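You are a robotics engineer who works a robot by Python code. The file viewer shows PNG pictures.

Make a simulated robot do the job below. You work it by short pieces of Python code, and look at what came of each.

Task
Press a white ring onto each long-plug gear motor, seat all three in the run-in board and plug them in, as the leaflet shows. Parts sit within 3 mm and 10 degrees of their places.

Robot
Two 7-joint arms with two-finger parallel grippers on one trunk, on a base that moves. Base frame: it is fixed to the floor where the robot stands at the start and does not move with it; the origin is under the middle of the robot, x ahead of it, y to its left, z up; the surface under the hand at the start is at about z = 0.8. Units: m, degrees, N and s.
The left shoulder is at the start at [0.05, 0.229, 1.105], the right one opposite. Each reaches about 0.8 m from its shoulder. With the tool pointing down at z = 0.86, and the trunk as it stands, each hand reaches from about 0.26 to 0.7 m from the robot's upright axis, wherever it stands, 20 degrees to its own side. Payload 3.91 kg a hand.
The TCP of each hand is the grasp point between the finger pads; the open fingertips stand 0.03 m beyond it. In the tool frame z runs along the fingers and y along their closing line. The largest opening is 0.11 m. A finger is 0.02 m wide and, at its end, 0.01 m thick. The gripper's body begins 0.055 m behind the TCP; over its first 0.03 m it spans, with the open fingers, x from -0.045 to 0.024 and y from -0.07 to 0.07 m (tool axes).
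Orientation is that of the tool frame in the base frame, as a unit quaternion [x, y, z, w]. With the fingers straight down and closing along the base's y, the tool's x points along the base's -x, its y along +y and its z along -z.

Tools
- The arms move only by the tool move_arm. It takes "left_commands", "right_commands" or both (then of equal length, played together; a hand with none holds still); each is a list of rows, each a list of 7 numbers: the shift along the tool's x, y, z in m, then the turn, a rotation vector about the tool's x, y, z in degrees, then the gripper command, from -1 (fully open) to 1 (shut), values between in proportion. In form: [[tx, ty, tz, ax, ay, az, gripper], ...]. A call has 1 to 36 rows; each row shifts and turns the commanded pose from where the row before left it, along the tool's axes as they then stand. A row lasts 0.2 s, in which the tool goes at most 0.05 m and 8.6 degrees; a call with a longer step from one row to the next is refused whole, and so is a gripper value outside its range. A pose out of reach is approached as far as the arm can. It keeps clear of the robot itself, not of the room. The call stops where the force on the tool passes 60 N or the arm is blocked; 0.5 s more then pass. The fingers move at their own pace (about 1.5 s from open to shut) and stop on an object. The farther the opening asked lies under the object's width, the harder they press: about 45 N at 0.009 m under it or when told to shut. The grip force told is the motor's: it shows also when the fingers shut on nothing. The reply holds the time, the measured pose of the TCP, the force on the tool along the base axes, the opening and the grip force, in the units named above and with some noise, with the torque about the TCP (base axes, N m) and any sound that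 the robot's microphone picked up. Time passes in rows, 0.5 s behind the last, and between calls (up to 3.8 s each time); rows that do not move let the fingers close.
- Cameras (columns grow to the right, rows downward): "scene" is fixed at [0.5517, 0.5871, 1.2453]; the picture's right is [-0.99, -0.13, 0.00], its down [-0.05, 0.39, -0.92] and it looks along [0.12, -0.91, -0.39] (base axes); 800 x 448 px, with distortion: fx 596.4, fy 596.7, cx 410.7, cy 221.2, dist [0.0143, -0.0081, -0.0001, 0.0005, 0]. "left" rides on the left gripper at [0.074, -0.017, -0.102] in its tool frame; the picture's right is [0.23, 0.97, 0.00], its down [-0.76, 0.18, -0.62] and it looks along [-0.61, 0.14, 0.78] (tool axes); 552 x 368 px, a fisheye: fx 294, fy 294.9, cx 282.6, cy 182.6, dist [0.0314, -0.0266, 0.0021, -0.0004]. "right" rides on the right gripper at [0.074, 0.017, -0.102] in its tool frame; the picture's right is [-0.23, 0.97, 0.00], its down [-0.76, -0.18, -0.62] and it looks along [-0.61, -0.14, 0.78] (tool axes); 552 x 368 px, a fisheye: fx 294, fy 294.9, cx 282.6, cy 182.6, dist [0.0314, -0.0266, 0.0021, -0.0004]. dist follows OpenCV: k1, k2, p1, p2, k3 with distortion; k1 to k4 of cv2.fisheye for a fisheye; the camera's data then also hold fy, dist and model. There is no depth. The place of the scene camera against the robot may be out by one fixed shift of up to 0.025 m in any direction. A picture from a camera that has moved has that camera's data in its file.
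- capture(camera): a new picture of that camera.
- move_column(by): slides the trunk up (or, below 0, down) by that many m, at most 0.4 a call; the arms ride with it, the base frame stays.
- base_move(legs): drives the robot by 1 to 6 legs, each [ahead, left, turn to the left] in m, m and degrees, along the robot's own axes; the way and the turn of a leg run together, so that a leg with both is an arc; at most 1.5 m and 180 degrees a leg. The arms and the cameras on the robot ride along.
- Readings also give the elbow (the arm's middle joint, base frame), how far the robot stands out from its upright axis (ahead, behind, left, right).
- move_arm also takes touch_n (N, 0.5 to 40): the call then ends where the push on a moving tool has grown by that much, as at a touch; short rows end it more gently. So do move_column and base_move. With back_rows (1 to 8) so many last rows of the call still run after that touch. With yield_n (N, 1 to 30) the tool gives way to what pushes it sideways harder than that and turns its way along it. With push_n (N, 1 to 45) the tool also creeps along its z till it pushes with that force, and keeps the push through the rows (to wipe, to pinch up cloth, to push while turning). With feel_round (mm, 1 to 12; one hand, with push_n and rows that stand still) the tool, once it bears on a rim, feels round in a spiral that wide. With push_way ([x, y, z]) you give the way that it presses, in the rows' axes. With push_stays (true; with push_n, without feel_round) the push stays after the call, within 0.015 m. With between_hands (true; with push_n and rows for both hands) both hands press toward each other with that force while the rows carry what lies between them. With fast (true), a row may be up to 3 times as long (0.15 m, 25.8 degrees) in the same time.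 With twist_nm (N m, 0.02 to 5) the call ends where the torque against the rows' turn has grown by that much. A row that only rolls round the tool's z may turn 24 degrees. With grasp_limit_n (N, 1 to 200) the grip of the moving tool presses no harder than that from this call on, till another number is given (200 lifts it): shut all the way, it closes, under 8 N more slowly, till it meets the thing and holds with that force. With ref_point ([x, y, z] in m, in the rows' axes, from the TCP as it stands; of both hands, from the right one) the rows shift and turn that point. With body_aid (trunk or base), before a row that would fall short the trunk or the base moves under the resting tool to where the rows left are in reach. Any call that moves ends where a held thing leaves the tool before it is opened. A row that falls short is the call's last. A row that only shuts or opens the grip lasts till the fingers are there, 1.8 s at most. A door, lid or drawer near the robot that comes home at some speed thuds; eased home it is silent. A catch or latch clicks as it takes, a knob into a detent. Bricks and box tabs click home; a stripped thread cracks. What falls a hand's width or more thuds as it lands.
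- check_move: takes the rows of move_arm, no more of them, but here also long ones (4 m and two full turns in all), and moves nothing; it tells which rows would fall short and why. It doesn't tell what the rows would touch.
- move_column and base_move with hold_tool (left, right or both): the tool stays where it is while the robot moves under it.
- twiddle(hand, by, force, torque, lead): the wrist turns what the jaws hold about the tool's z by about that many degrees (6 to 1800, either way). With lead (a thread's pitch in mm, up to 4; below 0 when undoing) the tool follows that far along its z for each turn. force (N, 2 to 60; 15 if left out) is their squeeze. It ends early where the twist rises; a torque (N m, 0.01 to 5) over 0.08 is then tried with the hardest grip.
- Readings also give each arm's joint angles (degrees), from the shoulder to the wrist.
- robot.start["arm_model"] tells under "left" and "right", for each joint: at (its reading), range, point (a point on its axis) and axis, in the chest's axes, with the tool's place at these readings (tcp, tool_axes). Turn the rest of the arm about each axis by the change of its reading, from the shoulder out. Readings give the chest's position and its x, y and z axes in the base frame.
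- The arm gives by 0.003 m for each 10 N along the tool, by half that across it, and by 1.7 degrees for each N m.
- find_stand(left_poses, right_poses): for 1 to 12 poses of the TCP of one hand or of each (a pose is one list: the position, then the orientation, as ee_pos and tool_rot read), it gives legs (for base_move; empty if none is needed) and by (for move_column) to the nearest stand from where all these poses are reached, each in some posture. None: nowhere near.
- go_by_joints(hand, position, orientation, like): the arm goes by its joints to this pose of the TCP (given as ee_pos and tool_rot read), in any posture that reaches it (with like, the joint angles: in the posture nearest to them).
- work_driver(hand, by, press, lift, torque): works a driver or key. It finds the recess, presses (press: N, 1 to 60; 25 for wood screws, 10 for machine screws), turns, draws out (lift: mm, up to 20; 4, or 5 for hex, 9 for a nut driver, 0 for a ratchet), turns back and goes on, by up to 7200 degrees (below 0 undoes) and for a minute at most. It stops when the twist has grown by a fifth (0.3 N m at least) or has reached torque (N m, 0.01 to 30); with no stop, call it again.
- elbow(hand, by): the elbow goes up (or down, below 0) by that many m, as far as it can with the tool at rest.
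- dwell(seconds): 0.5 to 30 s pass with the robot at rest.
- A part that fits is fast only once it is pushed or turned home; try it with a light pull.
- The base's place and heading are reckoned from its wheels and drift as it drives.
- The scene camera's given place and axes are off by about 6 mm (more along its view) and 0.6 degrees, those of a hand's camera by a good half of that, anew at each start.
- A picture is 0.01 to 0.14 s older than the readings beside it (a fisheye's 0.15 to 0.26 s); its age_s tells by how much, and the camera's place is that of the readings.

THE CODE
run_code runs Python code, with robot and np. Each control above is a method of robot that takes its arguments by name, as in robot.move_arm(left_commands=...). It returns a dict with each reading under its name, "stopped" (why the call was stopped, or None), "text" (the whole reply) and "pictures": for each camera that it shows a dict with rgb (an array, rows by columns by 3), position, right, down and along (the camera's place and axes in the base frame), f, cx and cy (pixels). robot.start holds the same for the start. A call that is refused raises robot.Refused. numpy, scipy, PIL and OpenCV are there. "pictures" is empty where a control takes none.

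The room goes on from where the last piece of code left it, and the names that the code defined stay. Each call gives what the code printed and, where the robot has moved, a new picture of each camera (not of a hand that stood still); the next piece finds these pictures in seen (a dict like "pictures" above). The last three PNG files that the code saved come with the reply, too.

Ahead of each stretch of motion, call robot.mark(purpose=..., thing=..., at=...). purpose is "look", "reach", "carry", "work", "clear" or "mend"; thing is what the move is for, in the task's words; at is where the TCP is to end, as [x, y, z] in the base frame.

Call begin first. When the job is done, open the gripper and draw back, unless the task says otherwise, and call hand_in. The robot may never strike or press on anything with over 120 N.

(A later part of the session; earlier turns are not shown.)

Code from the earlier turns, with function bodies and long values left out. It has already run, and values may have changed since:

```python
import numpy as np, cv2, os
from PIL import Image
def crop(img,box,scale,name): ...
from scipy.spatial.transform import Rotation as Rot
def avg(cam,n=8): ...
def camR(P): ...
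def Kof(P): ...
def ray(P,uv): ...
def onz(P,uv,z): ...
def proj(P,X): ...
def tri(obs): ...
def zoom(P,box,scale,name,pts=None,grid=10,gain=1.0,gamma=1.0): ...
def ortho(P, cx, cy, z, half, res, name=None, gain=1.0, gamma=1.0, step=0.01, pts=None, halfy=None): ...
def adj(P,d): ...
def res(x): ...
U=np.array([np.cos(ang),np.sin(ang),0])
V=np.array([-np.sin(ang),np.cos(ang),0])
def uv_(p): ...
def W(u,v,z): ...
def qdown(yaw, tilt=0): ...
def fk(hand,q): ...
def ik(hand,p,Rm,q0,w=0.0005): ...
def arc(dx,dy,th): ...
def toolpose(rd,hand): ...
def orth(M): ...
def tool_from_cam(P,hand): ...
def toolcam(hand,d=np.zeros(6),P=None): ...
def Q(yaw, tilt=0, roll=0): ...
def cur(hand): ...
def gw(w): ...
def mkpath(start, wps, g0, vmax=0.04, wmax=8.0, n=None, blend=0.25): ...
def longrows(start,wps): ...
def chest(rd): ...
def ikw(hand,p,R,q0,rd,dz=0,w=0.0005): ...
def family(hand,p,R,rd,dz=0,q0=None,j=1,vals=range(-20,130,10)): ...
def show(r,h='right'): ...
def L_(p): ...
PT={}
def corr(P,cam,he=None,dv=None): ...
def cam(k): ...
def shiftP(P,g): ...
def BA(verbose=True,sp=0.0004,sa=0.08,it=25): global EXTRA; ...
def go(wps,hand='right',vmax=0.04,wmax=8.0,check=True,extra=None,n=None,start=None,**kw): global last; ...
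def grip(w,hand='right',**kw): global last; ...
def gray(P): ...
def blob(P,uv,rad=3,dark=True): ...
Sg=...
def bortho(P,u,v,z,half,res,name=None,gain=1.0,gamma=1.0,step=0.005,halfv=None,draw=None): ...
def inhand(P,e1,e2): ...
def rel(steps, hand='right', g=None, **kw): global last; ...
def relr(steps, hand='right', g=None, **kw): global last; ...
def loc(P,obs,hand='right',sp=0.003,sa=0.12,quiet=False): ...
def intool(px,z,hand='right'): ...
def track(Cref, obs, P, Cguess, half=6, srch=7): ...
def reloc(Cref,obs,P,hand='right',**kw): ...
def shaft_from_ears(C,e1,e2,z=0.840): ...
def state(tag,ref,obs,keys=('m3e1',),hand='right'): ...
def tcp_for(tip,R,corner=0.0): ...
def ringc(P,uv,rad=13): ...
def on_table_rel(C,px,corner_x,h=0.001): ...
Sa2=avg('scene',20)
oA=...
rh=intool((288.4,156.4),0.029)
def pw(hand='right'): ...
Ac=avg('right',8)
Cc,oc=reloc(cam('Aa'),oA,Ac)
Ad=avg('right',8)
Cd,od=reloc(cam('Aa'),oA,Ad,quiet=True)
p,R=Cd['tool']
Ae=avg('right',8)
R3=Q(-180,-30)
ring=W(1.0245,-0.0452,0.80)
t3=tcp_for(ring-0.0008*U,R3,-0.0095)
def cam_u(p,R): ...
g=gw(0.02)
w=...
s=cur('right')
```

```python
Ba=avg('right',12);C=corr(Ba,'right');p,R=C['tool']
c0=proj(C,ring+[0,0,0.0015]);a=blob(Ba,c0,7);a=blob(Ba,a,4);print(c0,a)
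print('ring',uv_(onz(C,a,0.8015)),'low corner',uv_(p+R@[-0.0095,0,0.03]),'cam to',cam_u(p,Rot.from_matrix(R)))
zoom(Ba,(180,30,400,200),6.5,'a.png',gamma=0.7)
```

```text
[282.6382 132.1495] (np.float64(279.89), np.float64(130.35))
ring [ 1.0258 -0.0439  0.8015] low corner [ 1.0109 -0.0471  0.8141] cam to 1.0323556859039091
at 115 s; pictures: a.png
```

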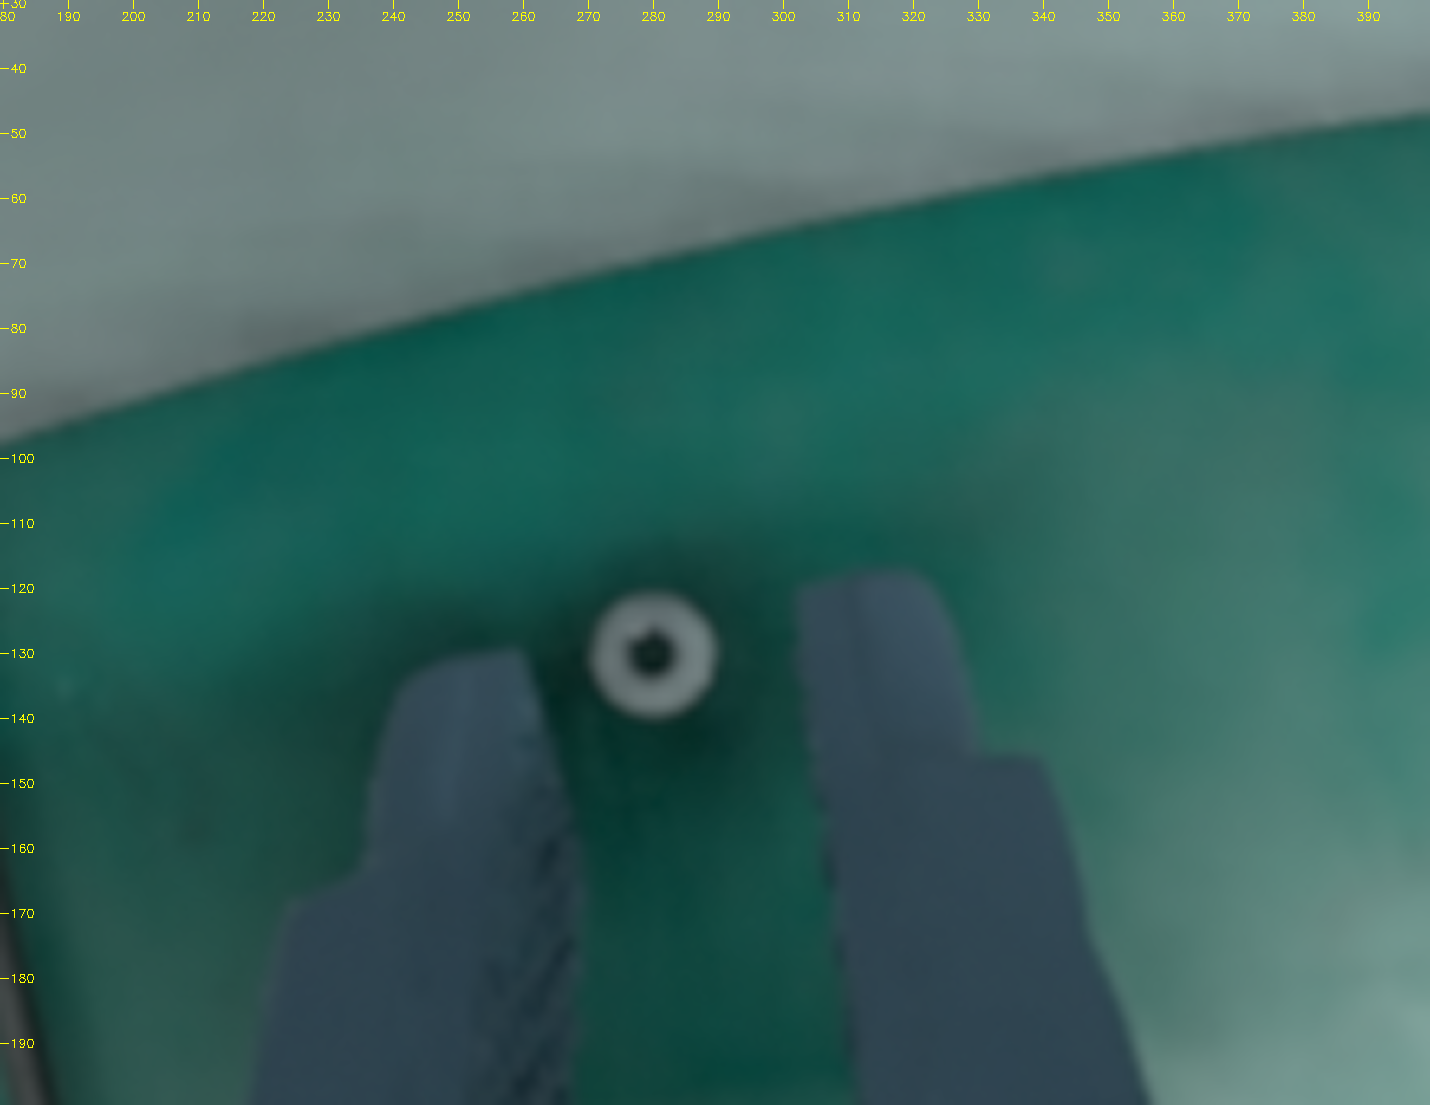

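```python
print('wall',uv_(onz(C,(280,70),0.80)))
r=relr([(0.004,0.001,-0.001),(0.004,0.001,-0.002),(0.0035,0.0008,-0.0025),(0.0018,0.0004,-0.0025)]+[(0,0,-0.0015)]*8,g=gw(0.017),touch_n=3)
```

```text
wall [ 1.0603 -0.0511  0.8   ]
{'stopped': "stopped in row 12 (right hand): the force on the tool changed by as much as was asked; the commanded pose now lies on the row's line, as far along as the tool got", 'right_ee_pos': [0.9082, -0.4647, 0.8305], 'right_force': [-1.3, 0.8, 1.9], 'right_moment': [0.02, 0.02, 0.0], 'right_gripper_width': 0.0169, 'right_grip_force': 0.0, 'right_joint angles': [74.4, 23.6, -109.1, 36.4, -90.5, 34.8, 22.4]}
[] [("right joints allow a turn about the tool's z of", [150.0, -190.0]), ('stopped in row 12 (right hand)', "the force on the tool changed by as much as was asked; the commanded pose now lies on the row's line, as far along as the tool got")]
at [ 1.0182 -0.0435  0.8304] moved mm [ 14.       3.6135 -14.4854] deg [-0.4308 -0.2481 -0.0802]
at 118 s; pictures: scene, right
```

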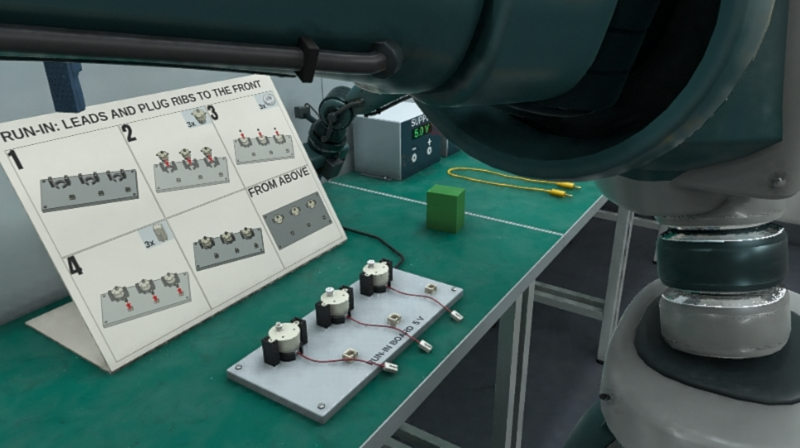

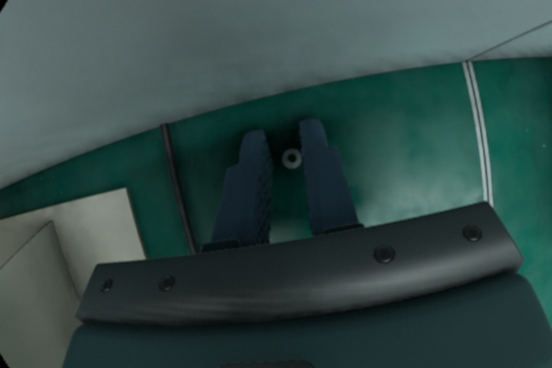

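```python
Bb=avg('right',10);C=corr(Bb,'right');p,R=C['tool']
a=blob(Bb,(288.5,155.5),7);a=blob(Bb,a,4);print(a,on_table_rel(C,a,-0.0095),uv_(p+R@[-0.0095,0,0.03]))
zoom(Bb,(245,115,330,185),13,'a.png',grid=5,gamma=0.6,pts=proj(C,[p+R@np.array([x,y,0.03]) for x in(-.0095,.0095) for y in(-.0094,.0094)]))
```

```text
(np.float64(291.62), np.float64(157.63)) (array([-0.0009, -0.0013,  0.001 ]), array([-0.0098,  0.0013,  0.0287])) [ 1.0251 -0.0437  0.7996]
at 118 s; pictures: a.png
```

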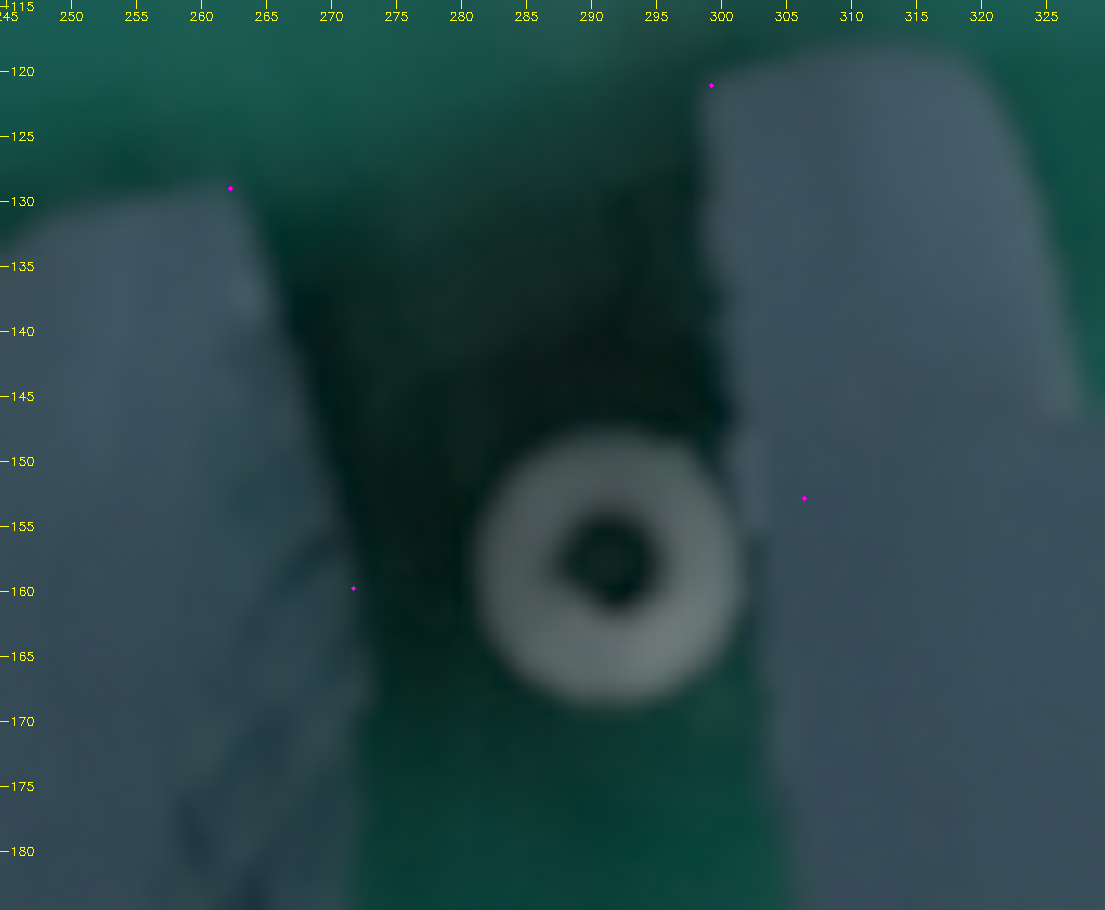

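```python
r=relr([(-0.001,-0.0006,0.0003),(-0.001,-0.0006,0.0),(0,0,0),(0,0,0)],g=gw(0.0137))
Bc=avg('right',10);C=corr(Bc,'right');p,R=C['tool']
a=blob(Bc,(289,155),7);a=blob(Bc,a,4);d,_=on_table_rel(C,a,-0.0095);print(a,d,_,uv_(p+R@[-0.0095,0,0.03]))
zoom(Bc,(245,115,330,185),13,'a.png',grid=5,gamma=0.6)
```

```text
{'stopped': None, 'right_ee_pos': [0.9029, -0.4669, 0.8322], 'right_force': [0.3, 0.7, 0.1], 'right_moment': [0.03, 0.0, -0.04], 'right_gripper_width': 0.0141, 'right_grip_force': 0.5, 'right_joint angles': [74.6, 24.5, -109.5, 37.8, -91.1, 34.6, 23.3]}
[] [('left_mean force', [-0.09, -0.01, 0.06]), ('right_mean force', [0.16, 0.16, 0.19]), ("right joints allow a turn about the tool's z of", [150.0, -190.0])]
at [ 1.016  -0.0457  0.8299] moved mm [-2.2556 -2.2744 -0.4157] deg [ 0.0594 -0.1433  0.1084]
(np.float64(286.22), np.float64(155.05)) [0.001  0.0012 0.001 ] [-0.0081 -0.0012  0.0296] [ 1.0229 -0.046   0.7992]
at 119 s; pictures: scene, right, a.png
```

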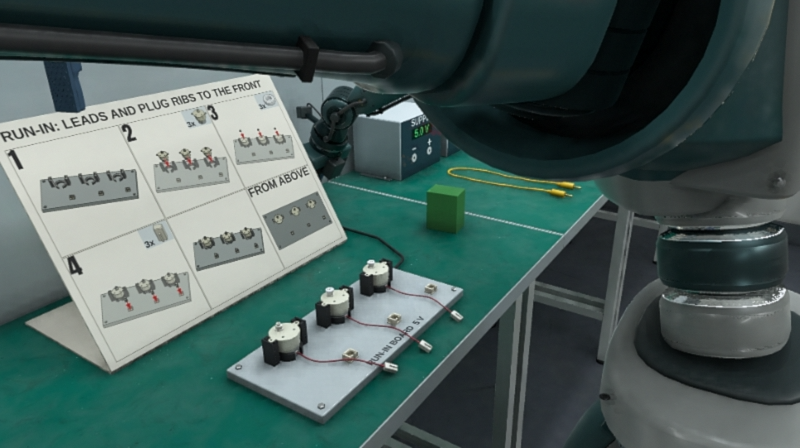

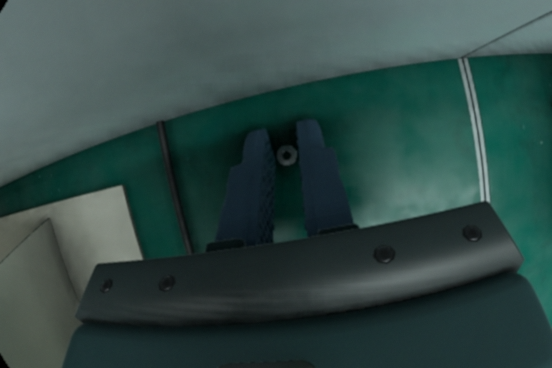

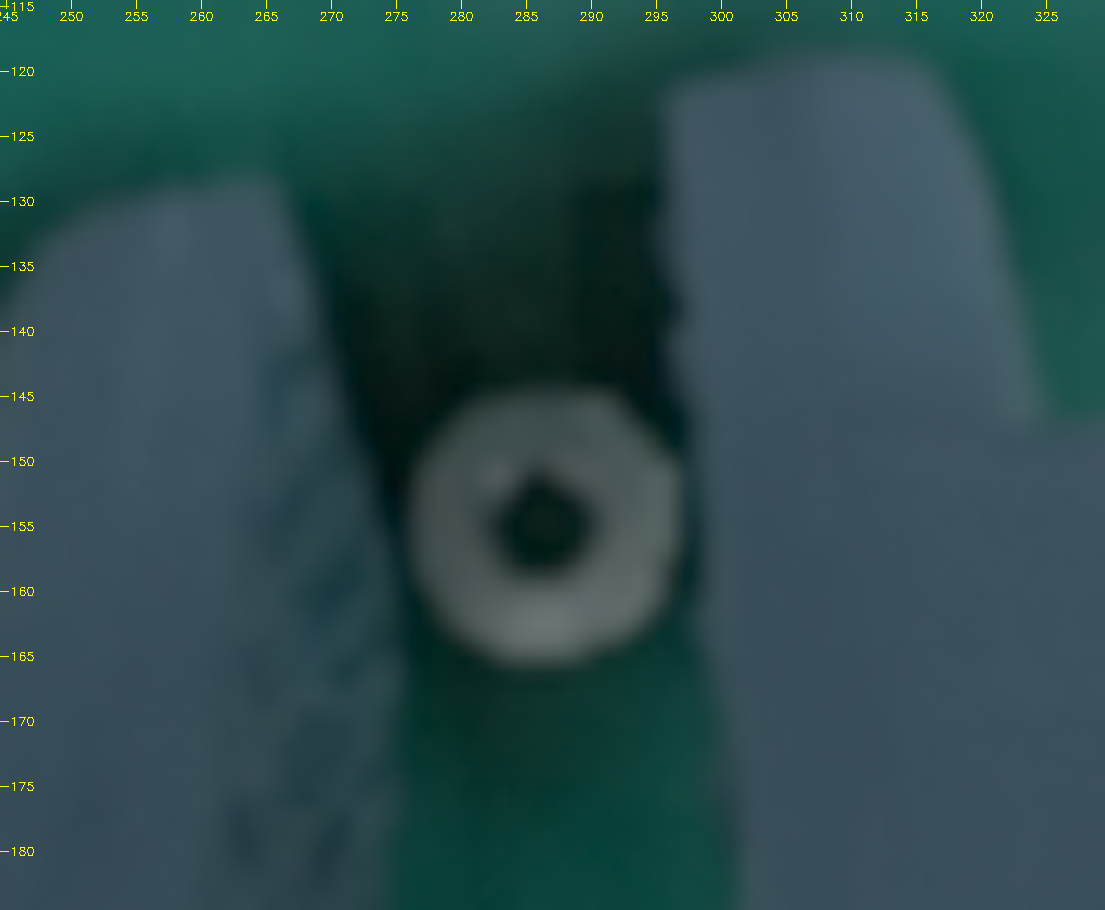

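```python
r=relr([(0,0,-0.0008),(0,0,0),(0,0,0)],g=gw(0.0137))
r=grip(0.0,grasp_limit_n=22)
Bd=avg('right',12);zoom(Bd,(255,125,325,185),14,'a.png',grid=5,gamma=0.6)
```

```text
{'stopped': None, 'right_ee_pos': [0.9029, -0.4669, 0.8322], 'right_force': [0.5, -0.8, 0.3], 'right_moment': [-0.04, -0.02, -0.02], 'right_gripper_width': 0.0141, 'right_grip_force': 0.0, 'right_joint angles': [74.6, 24.5, -109.5, 37.8, -91.1, 34.6, 23.3]}
[] [('left_mean force', [-0.13, -0.06, 0.34]), ('right_mean force', [0.02, -0.6, -0.26]), ("right joints allow a turn about the tool's z of", [150.0, -190.0])]
at [ 1.016  -0.0457  0.8299] moved mm [ 0.0294 -0.0009  0.0008] deg [-0.0188  0.0272  0.0072]
{'stopped': None, 'right_ee_pos': [0.9031, -0.4665, 0.8324], 'right_force': [0.1, 0.4, 0.4], 'right_moment': [-0.01, -0.02, -0.01], 'right_gripper_width': 0.0091, 'right_grip_force': 22.7, 'right_joint angles': [74.7, 24.5, -109.5, 37.8, -91.1, 34.6, 23.3]}
[] [('left_mean force', [-0.12, 0.17, 0.03]), ('right_mean force', [-0.11, 0.29, -0.01]), ("right joints allow a turn about the tool's z of", [150.0, -190.0])]
at 120 s; pictures: scene, right, a.png
```

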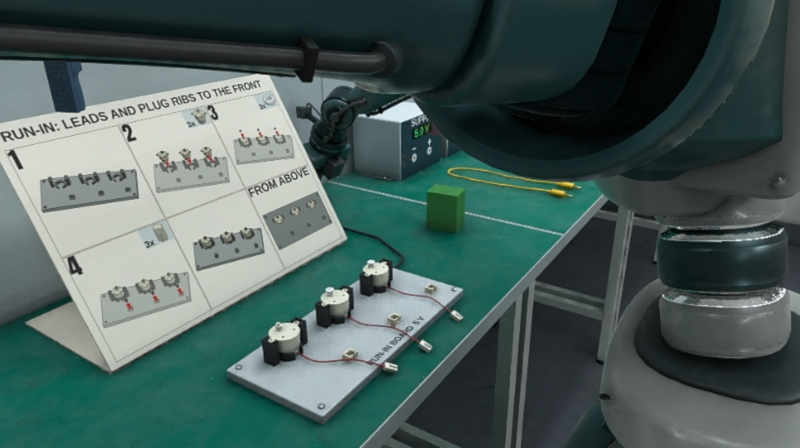

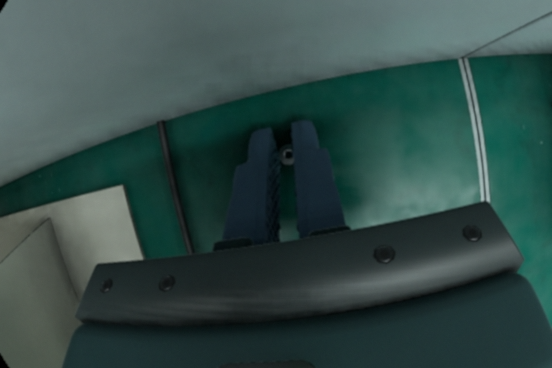

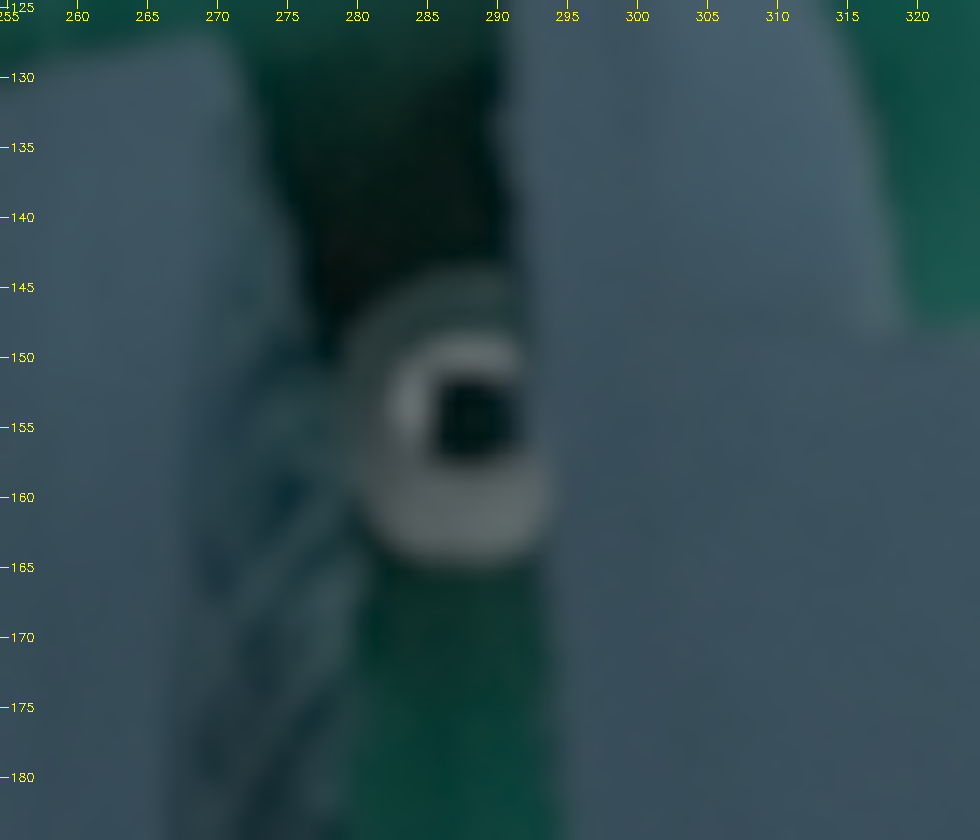

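```python
p,R=cur('right');b=uv_(p)
rh=intool((288.2,154.3),0.0292);print(rh)
Rp3=Q(-180,-30);tp=PT['m1sh']+[0,0,0.010]-Rp3.apply(rh)
robot.mark(purpose='carry',thing='white ring',at=L_(tp-[0,0,0.012]))
r=go([(W(b[0]-0.012,b[1],0.86),R,1),(W(0.87,-0.04,0.915),Rp3,1),(W(0.735,0.03,0.925),Rp3,1),(tp+[0,0,0.022]-0.035*V,Rp3,1),(tp,Rp3,1)],vmax=0.03)
```

```text
[-0.0077 -0.      0.0292]
{'stopped': None, 'right_ee_pos': [0.7762, 0.0356, 0.8892], 'right_force': [0.3, -0.8, 0.2], 'right_moment': [0.0, -0.02, -0.01], 'right_gripper_width': 0.0091, 'right_grip_force': 22.4, 'right_joint angles': [76.6, -6.6, -107.9, 96.4, -133.8, 86.4, 112.7]}
[] [("right joints allow a turn about the tool's z of", [80.0, -300.0])]
rows 25 at [0.6908 0.3566 0.8892] err mm [-1.3864  0.6986  1.6033] deg [0.0834 0.092  0.0355]
at 126 s; pictures: scene, right
```

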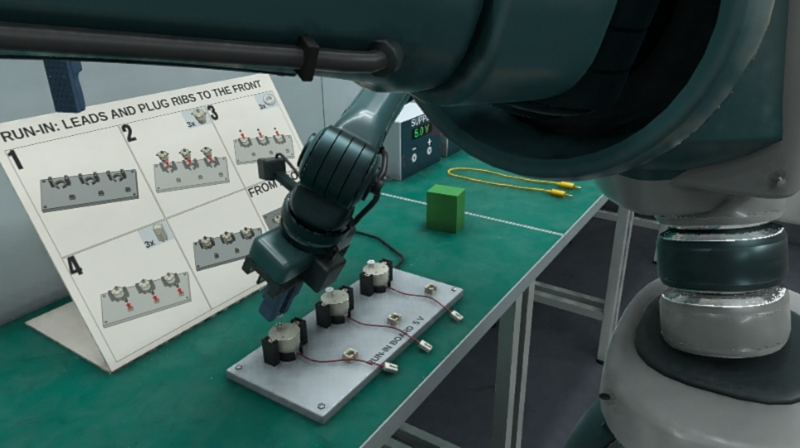

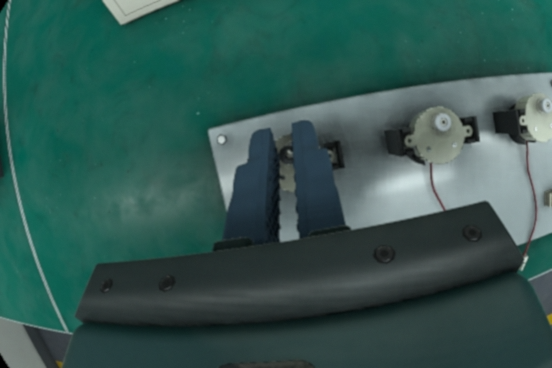

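```python
Be=avg('right',14)
o1={k:v for k,v in oA.items()}
Ce,oe=reloc(cam('Aa'),o1,Be);p,R=Ce['tool'];print(list(oe))
print('ring',uv_(p+R@rh),'shaft',uv_(PT['m1sh']),'px',proj(Ce,PT['m1sh']))
zoom(Be,(235,105,345,195),12,'a.png',grid=5,gamma=0.7)
zoom(Be,(150,20,552,240),3.8,'b.png',grid=20,gamma=0.8,pts=proj(Ce,[PT[k] for k in PT if k[0] in 'hmsc']))
```

```text
2 of 16 dv mm [-0.681  -0.5316 -0.0861] [0.0116 0.0233 0.1817] rms 0.15 {}
['corner_rl', 'h2Rtf']
ring [0.698  0.3561 0.86  ] shaft [0.7002 0.3559 0.8485] px [289.6565 149.2149]
at 126 s; pictures: a.png, b.png
```

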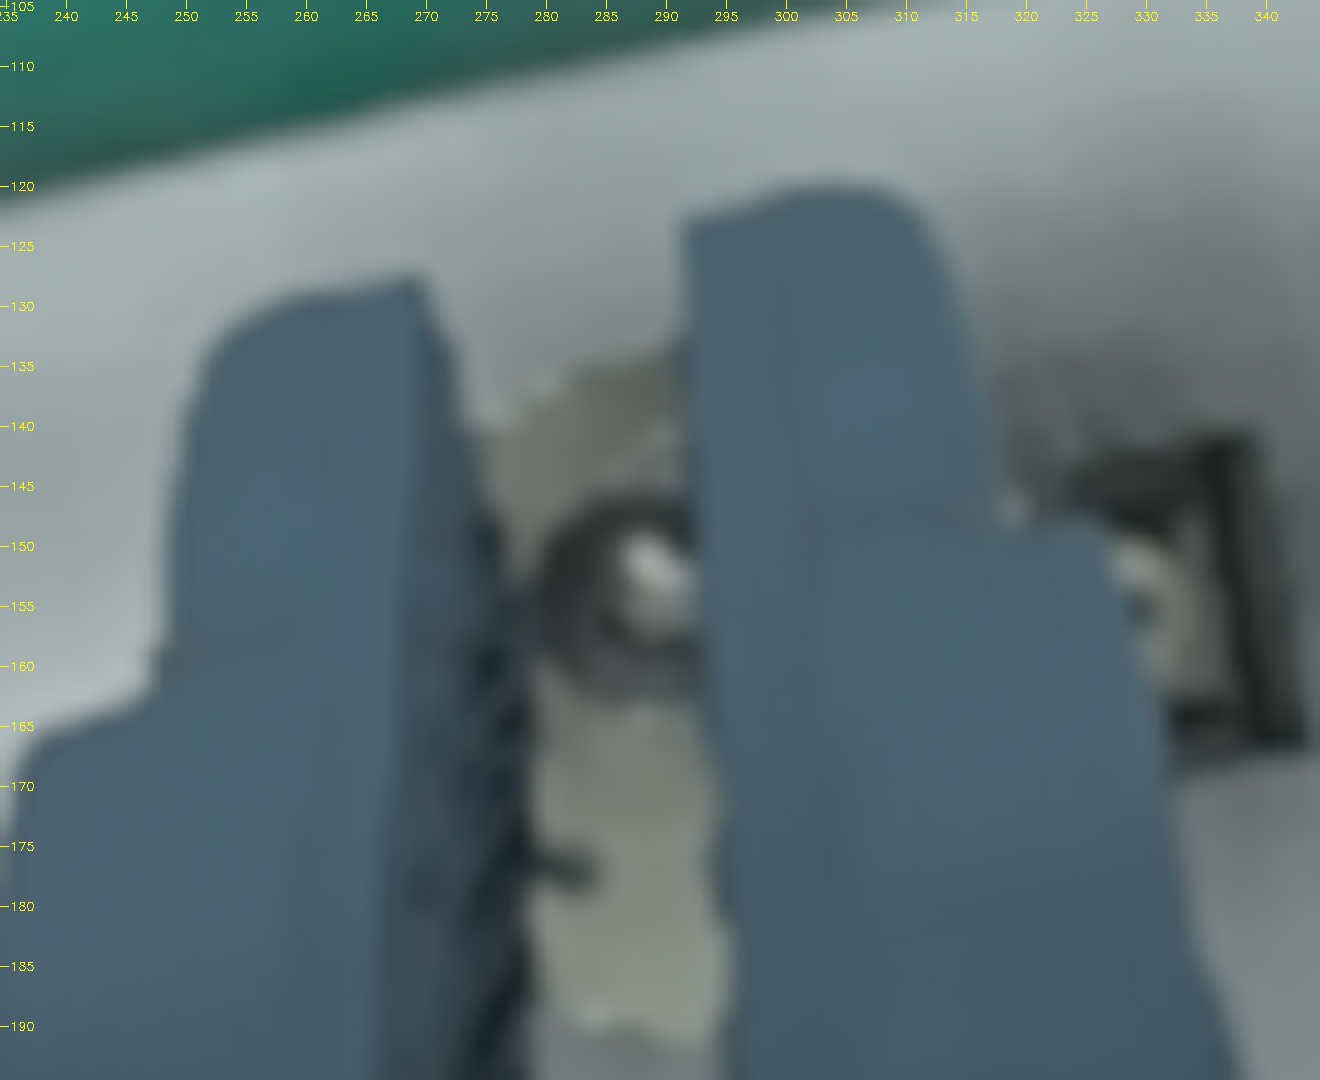

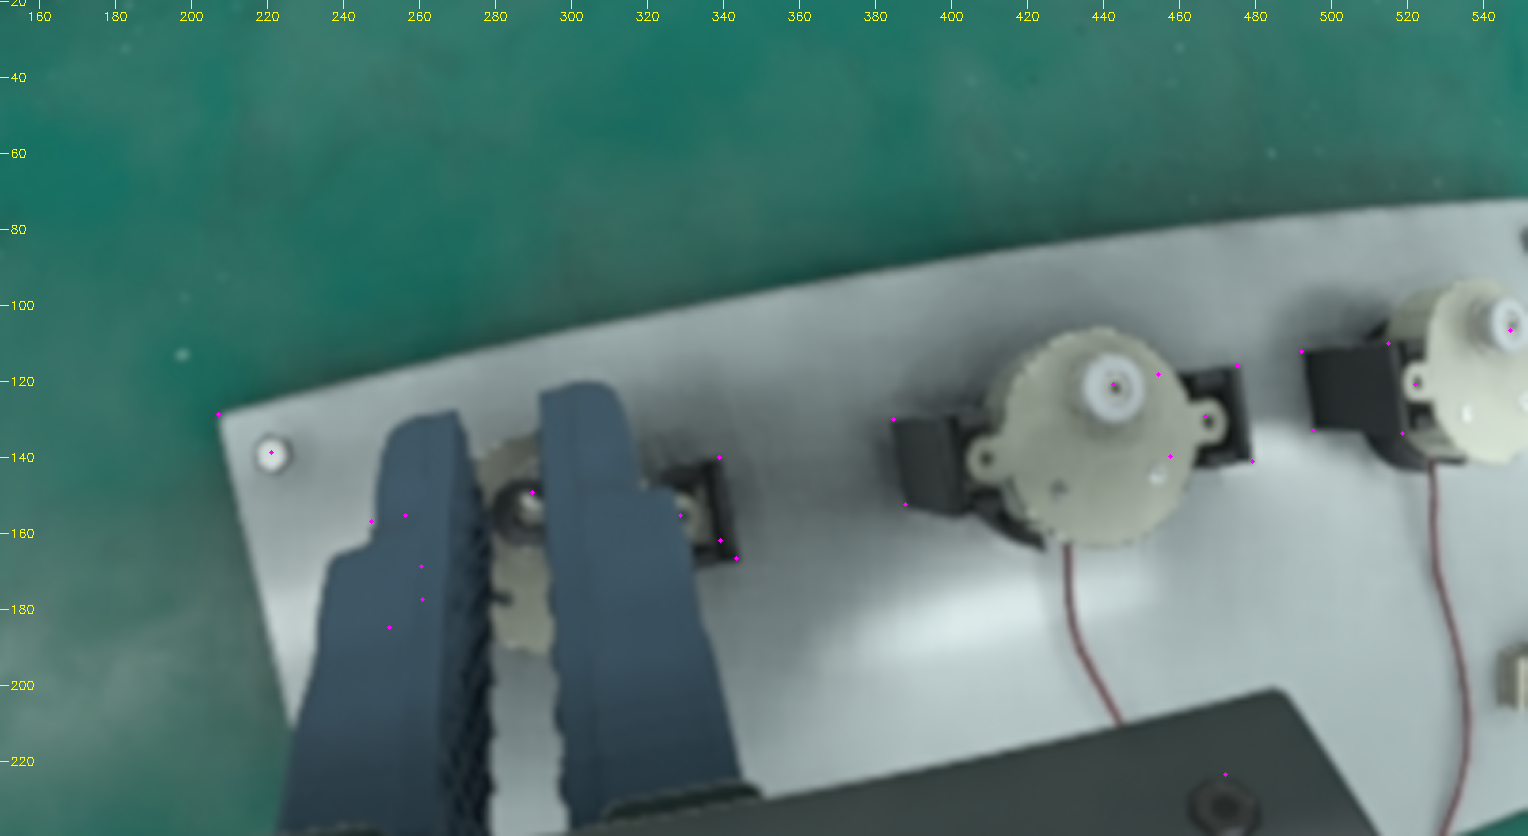

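```python
oB={'screw_rl':blob(Be,(221.2,139.3),4,False),'corner_rl':(207.2,128.8),'h1Rtf':(343.6,167.5),'h1Rtr':(339,140.3),'h2Lbr':(384.5,129.7),'h2Lbf':(388,152.5),'h2Rtf':(479.3,141.5),'h2Rtr':(475.7,116),'h3Lbr':(492.7,112),'h3Lbf':(495.7,132.3)}
Ce=loc(Be,oB);p,R=Ce['tool'];rh=intool((288.2,154.3),0.0292)
d=uv_(PT['m1sh']+[0,0,0.0048]-(p+R@rh));print('ring',uv_(p+R@rh),d)
r=relr([tuple(d*f) for f in(0.3,0.4,0.3)])
```

```text
dv mm [-0.2223 -0.5753 -0.4112] [0.1229 0.0636 0.0431] rms 0.29 {}
ring [0.6984 0.3561 0.8597] [ 0.0017 -0.0002 -0.0064]
{'stopped': None, 'right_ee_pos': [0.7789, 0.0345, 0.8831], 'right_force': [0.0, -0.8, 0.4], 'right_moment': [-0.01, 0.02, -0.05], 'right_gripper_width': 0.0091, 'right_grip_force': 22.2, 'right_joint angles': [76.0, -6.6, -108.6, 95.6, -134.5, 85.6, 112.7]}
[] [("right joints allow a turn about the tool's z of", [80.0, -300.0])]
at [0.6932 0.3566 0.8819] moved mm [ 2.428   0.0599 -7.3118] deg [-0.021  -0.0226 -0.0132]
at 127 s; pictures: scene, right
```

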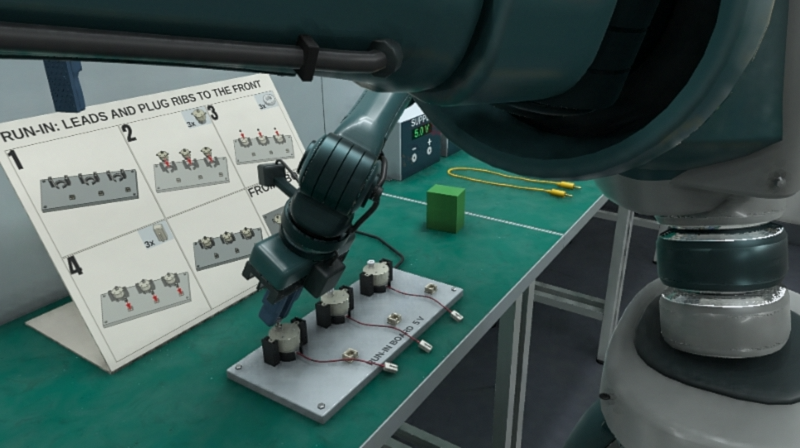

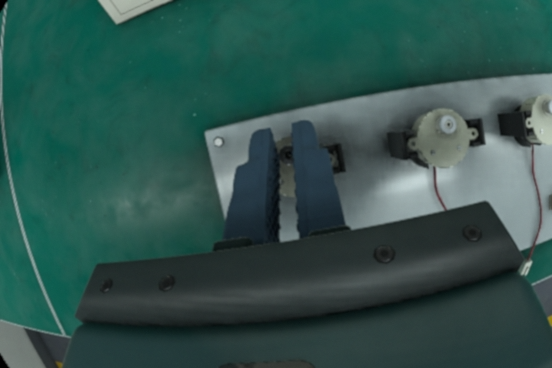

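```python
Bf=avg('right',12);Cf,of=reloc(Ce,oB,Bf);p,R=Cf['tool']
print('ring',uv_(p+R@rh),'shaft',uv_(PT['m1sh']),'px',proj(Cf,PT['m1sh']))
zoom(Bf,(255,120,320,185),14,'a.png',grid=5,gamma=0.7)
```

```text
10 of 10 dv mm [-1.1501 -1.004  -0.0663] [0.1733 0.0133 0.0914] rms 0.34 {'h2Lbr': (np.float64(0.5), np.float64(0.8))}
ring [0.6999 0.3557 0.8527] shaft [0.7002 0.3559 0.8485] px [288.579  153.4945]
at 127 s; pictures: a.png
```

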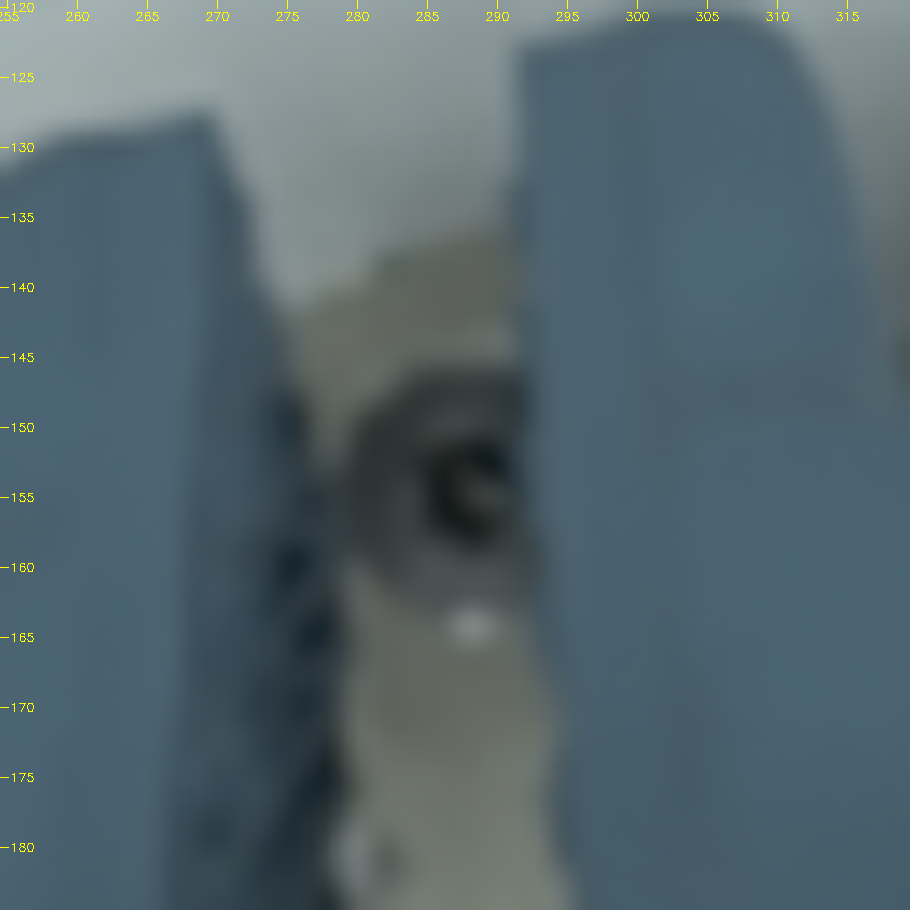

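```python
robot.mark(purpose='work',thing='white ring',at=L_(p-[0,0,0.006]))
r=relr([(0.0002,0.0001,-0.001),(0.0001,0,-0.001)]+[(0,0,0)]*6,push_n=8,push_way=pw())
Bg=avg('right',8);Cg,og=reloc(Ce,oB,Bg);p,R=Cg['tool']
print('ring',uv_(p+R@rh),'shaft',uv_(PT['m1sh']),'px',proj(Cg,PT['m1sh']))
zoom(Bg,(255,120,320,185),14,'a.png',grid=5,gamma=0.7)
```

```text
{'stopped': None, 'right_ee_pos': [0.7785, 0.0338, 0.876], 'right_force': [-0.1, -1.4, 8.1], 'right_moment': [-0.07, -0.04, -0.02], 'right_gripper_width': 0.0092, 'right_grip_force': 22.7, 'right_joint angles': [75.3, -6.7, -109.3, 94.9, -135.4, 85.1, 112.8]}
['heard: snap'] [('left_mean force', [-0.03, -0.06, -0.03]), ('right_mean force', [-0.03, -0.97, 7.51]), ("right joints allow a turn about the tool's z of", [80.0, -300.0]), ('heard', 'snap')]
at [0.692  0.3554 0.8763] moved mm [-1.2679 -1.2361 -5.6592] deg [-0.078  -0.1516 -0.0058]
10 of 10 dv mm [ 0.7233  0.4261 -0.9195] [ 0.243  -0.0076  0.0933] rms 0.33 {'h2Lbr': (np.float64(0.4), np.float64(0.8))}
ring [0.7006 0.3559 0.8462] shaft [0.7002 0.3559 0.8485] px [288.0625 155.4606]
at 128 s; pictures: scene, right, a.png
```

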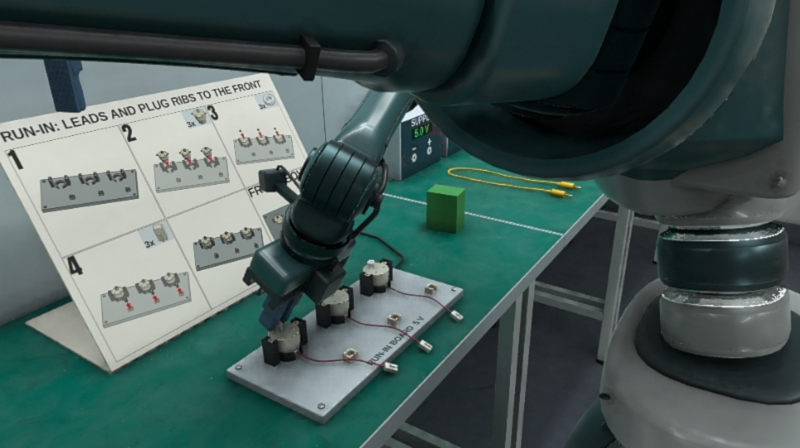

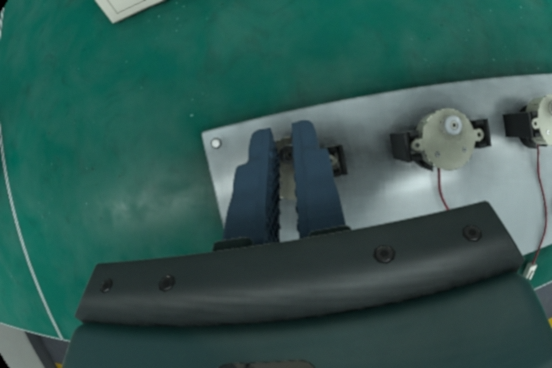

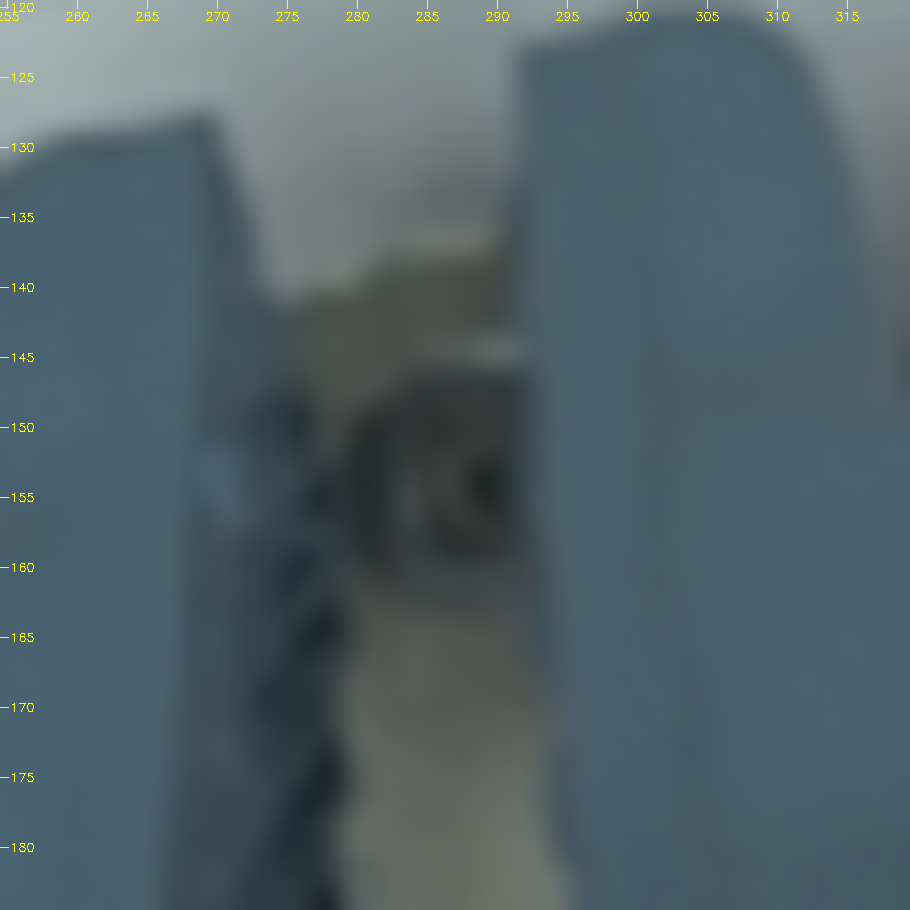

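```python
r=relr([(0,0,0.002)]*3+[(0,0,0),(0,0,0)])
Bh=avg('right',8);Ch,oh=reloc(Ce,oB,Bh,quiet=True);p,R=Ch['tool'];print('ring',uv_(p+R@rh))
Sh2=avg('scene',10)
r=relr([(0,0,-0.0012)]*5,touch_n=4)
robot.mark(purpose='clear',thing='white ring',at=L_(p+[0,0,0.03]))
r=relr([(0,0,0),(0,0,0)],g=gw(0.022))
Bi=avg('right',8);Si2=avg('scene',16)
Image.fromarray(np.hstack([zoom(P,(260,120,355,200),5,None,grid=10,gamma=0.7) for P in(Bg,Bh,Bi)])).save('a.png')
Image.fromarray(np.hstack([zoom(P,(255,305,315,370),11,None,grid=10,gamma=0.7) for P in(Sh2,Si2)])).save('b.png')
zoom(Si2,(365,295,475,385),13,'c.png',grid=5)
```

```text
{'stopped': None, 'right_ee_pos': [0.7791, 0.0341, 0.8784], 'right_force': [-0.9, -1.4, -0.4], 'right_moment': [-0.03, 0.01, -0.02], 'right_gripper_width': 0.0092, 'right_grip_force': 22.7, 'right_joint angles': [75.5, -6.8, -108.9, 94.9, -134.8, 85.3, 112.5]}
[] [('left_mean force', [-0.32, 0.15, 0.51]), ('right_mean force', [-0.96, -1.49, -0.99]), ("right joints allow a turn about the tool's z of", [80.0, -300.0])]
at [0.6929 0.3571 0.8776] moved mm [0.9017 1.7433 1.354 ] deg [0.0066 0.2185 0.067 ]
10 of 10 ring [0.7006 0.3561 0.8483]
{'stopped': "stopped in row 4 (right hand): the force on the tool changed by as much as was asked; the commanded pose now lies on the row's line, as far along as the tool got", 'right_ee_pos': [0.7789, 0.0342, 0.8759], 'right_force': [0.0, -1.2, 0.5], 'right_moment': [-0.03, -0.03, 0.06], 'right_gripper_width': 0.0092, 'right_grip_force': 21.8, 'right_joint angles': [75.3, -6.7, -109.0, 95.0, -135.1, 85.1, 112.6]}
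[] [("right joints allow a turn about the tool's z of", [80.0, -300.0]), ('stopped in row 4 (right hand)', "the force on the tool changed by as much as was asked; the commanded pose now lies on the row's line, as far along as the tool got")]
at [0.6927 0.3571 0.8763] moved mm [-0.1862 -0.0615 -1.3135] deg [-0.0332 -0.0149 -0.016 ]
{'stopped': None, 'right_ee_pos': [0.7789, 0.0343, 0.8759], 'right_force': [-0.3, 0.9, 0.5], 'right_moment': [-0.03, 0.01, 0.0], 'right_gripper_width': 0.0221, 'right_grip_force': 0.0, 'right_joint angles': [75.3, -6.7, -109.0, 95.0, -135.1, 85.1, 112.6]}
[] [('left_mean force', [-0.38, -0.07, 0.21]), ('right_mean force', [-0.26, -0.19, 0.14]), ("right joints allow a turn about the tool's z of", [80.0, -300.0])]
at [0.6926 0.3572 0.8763] moved mm [-0.0525  0.1039  0.003 ] deg [0.0069 0.0037 0.0084]
at 132 s; pictures: scene, right, a.png, b.png, c.png
```

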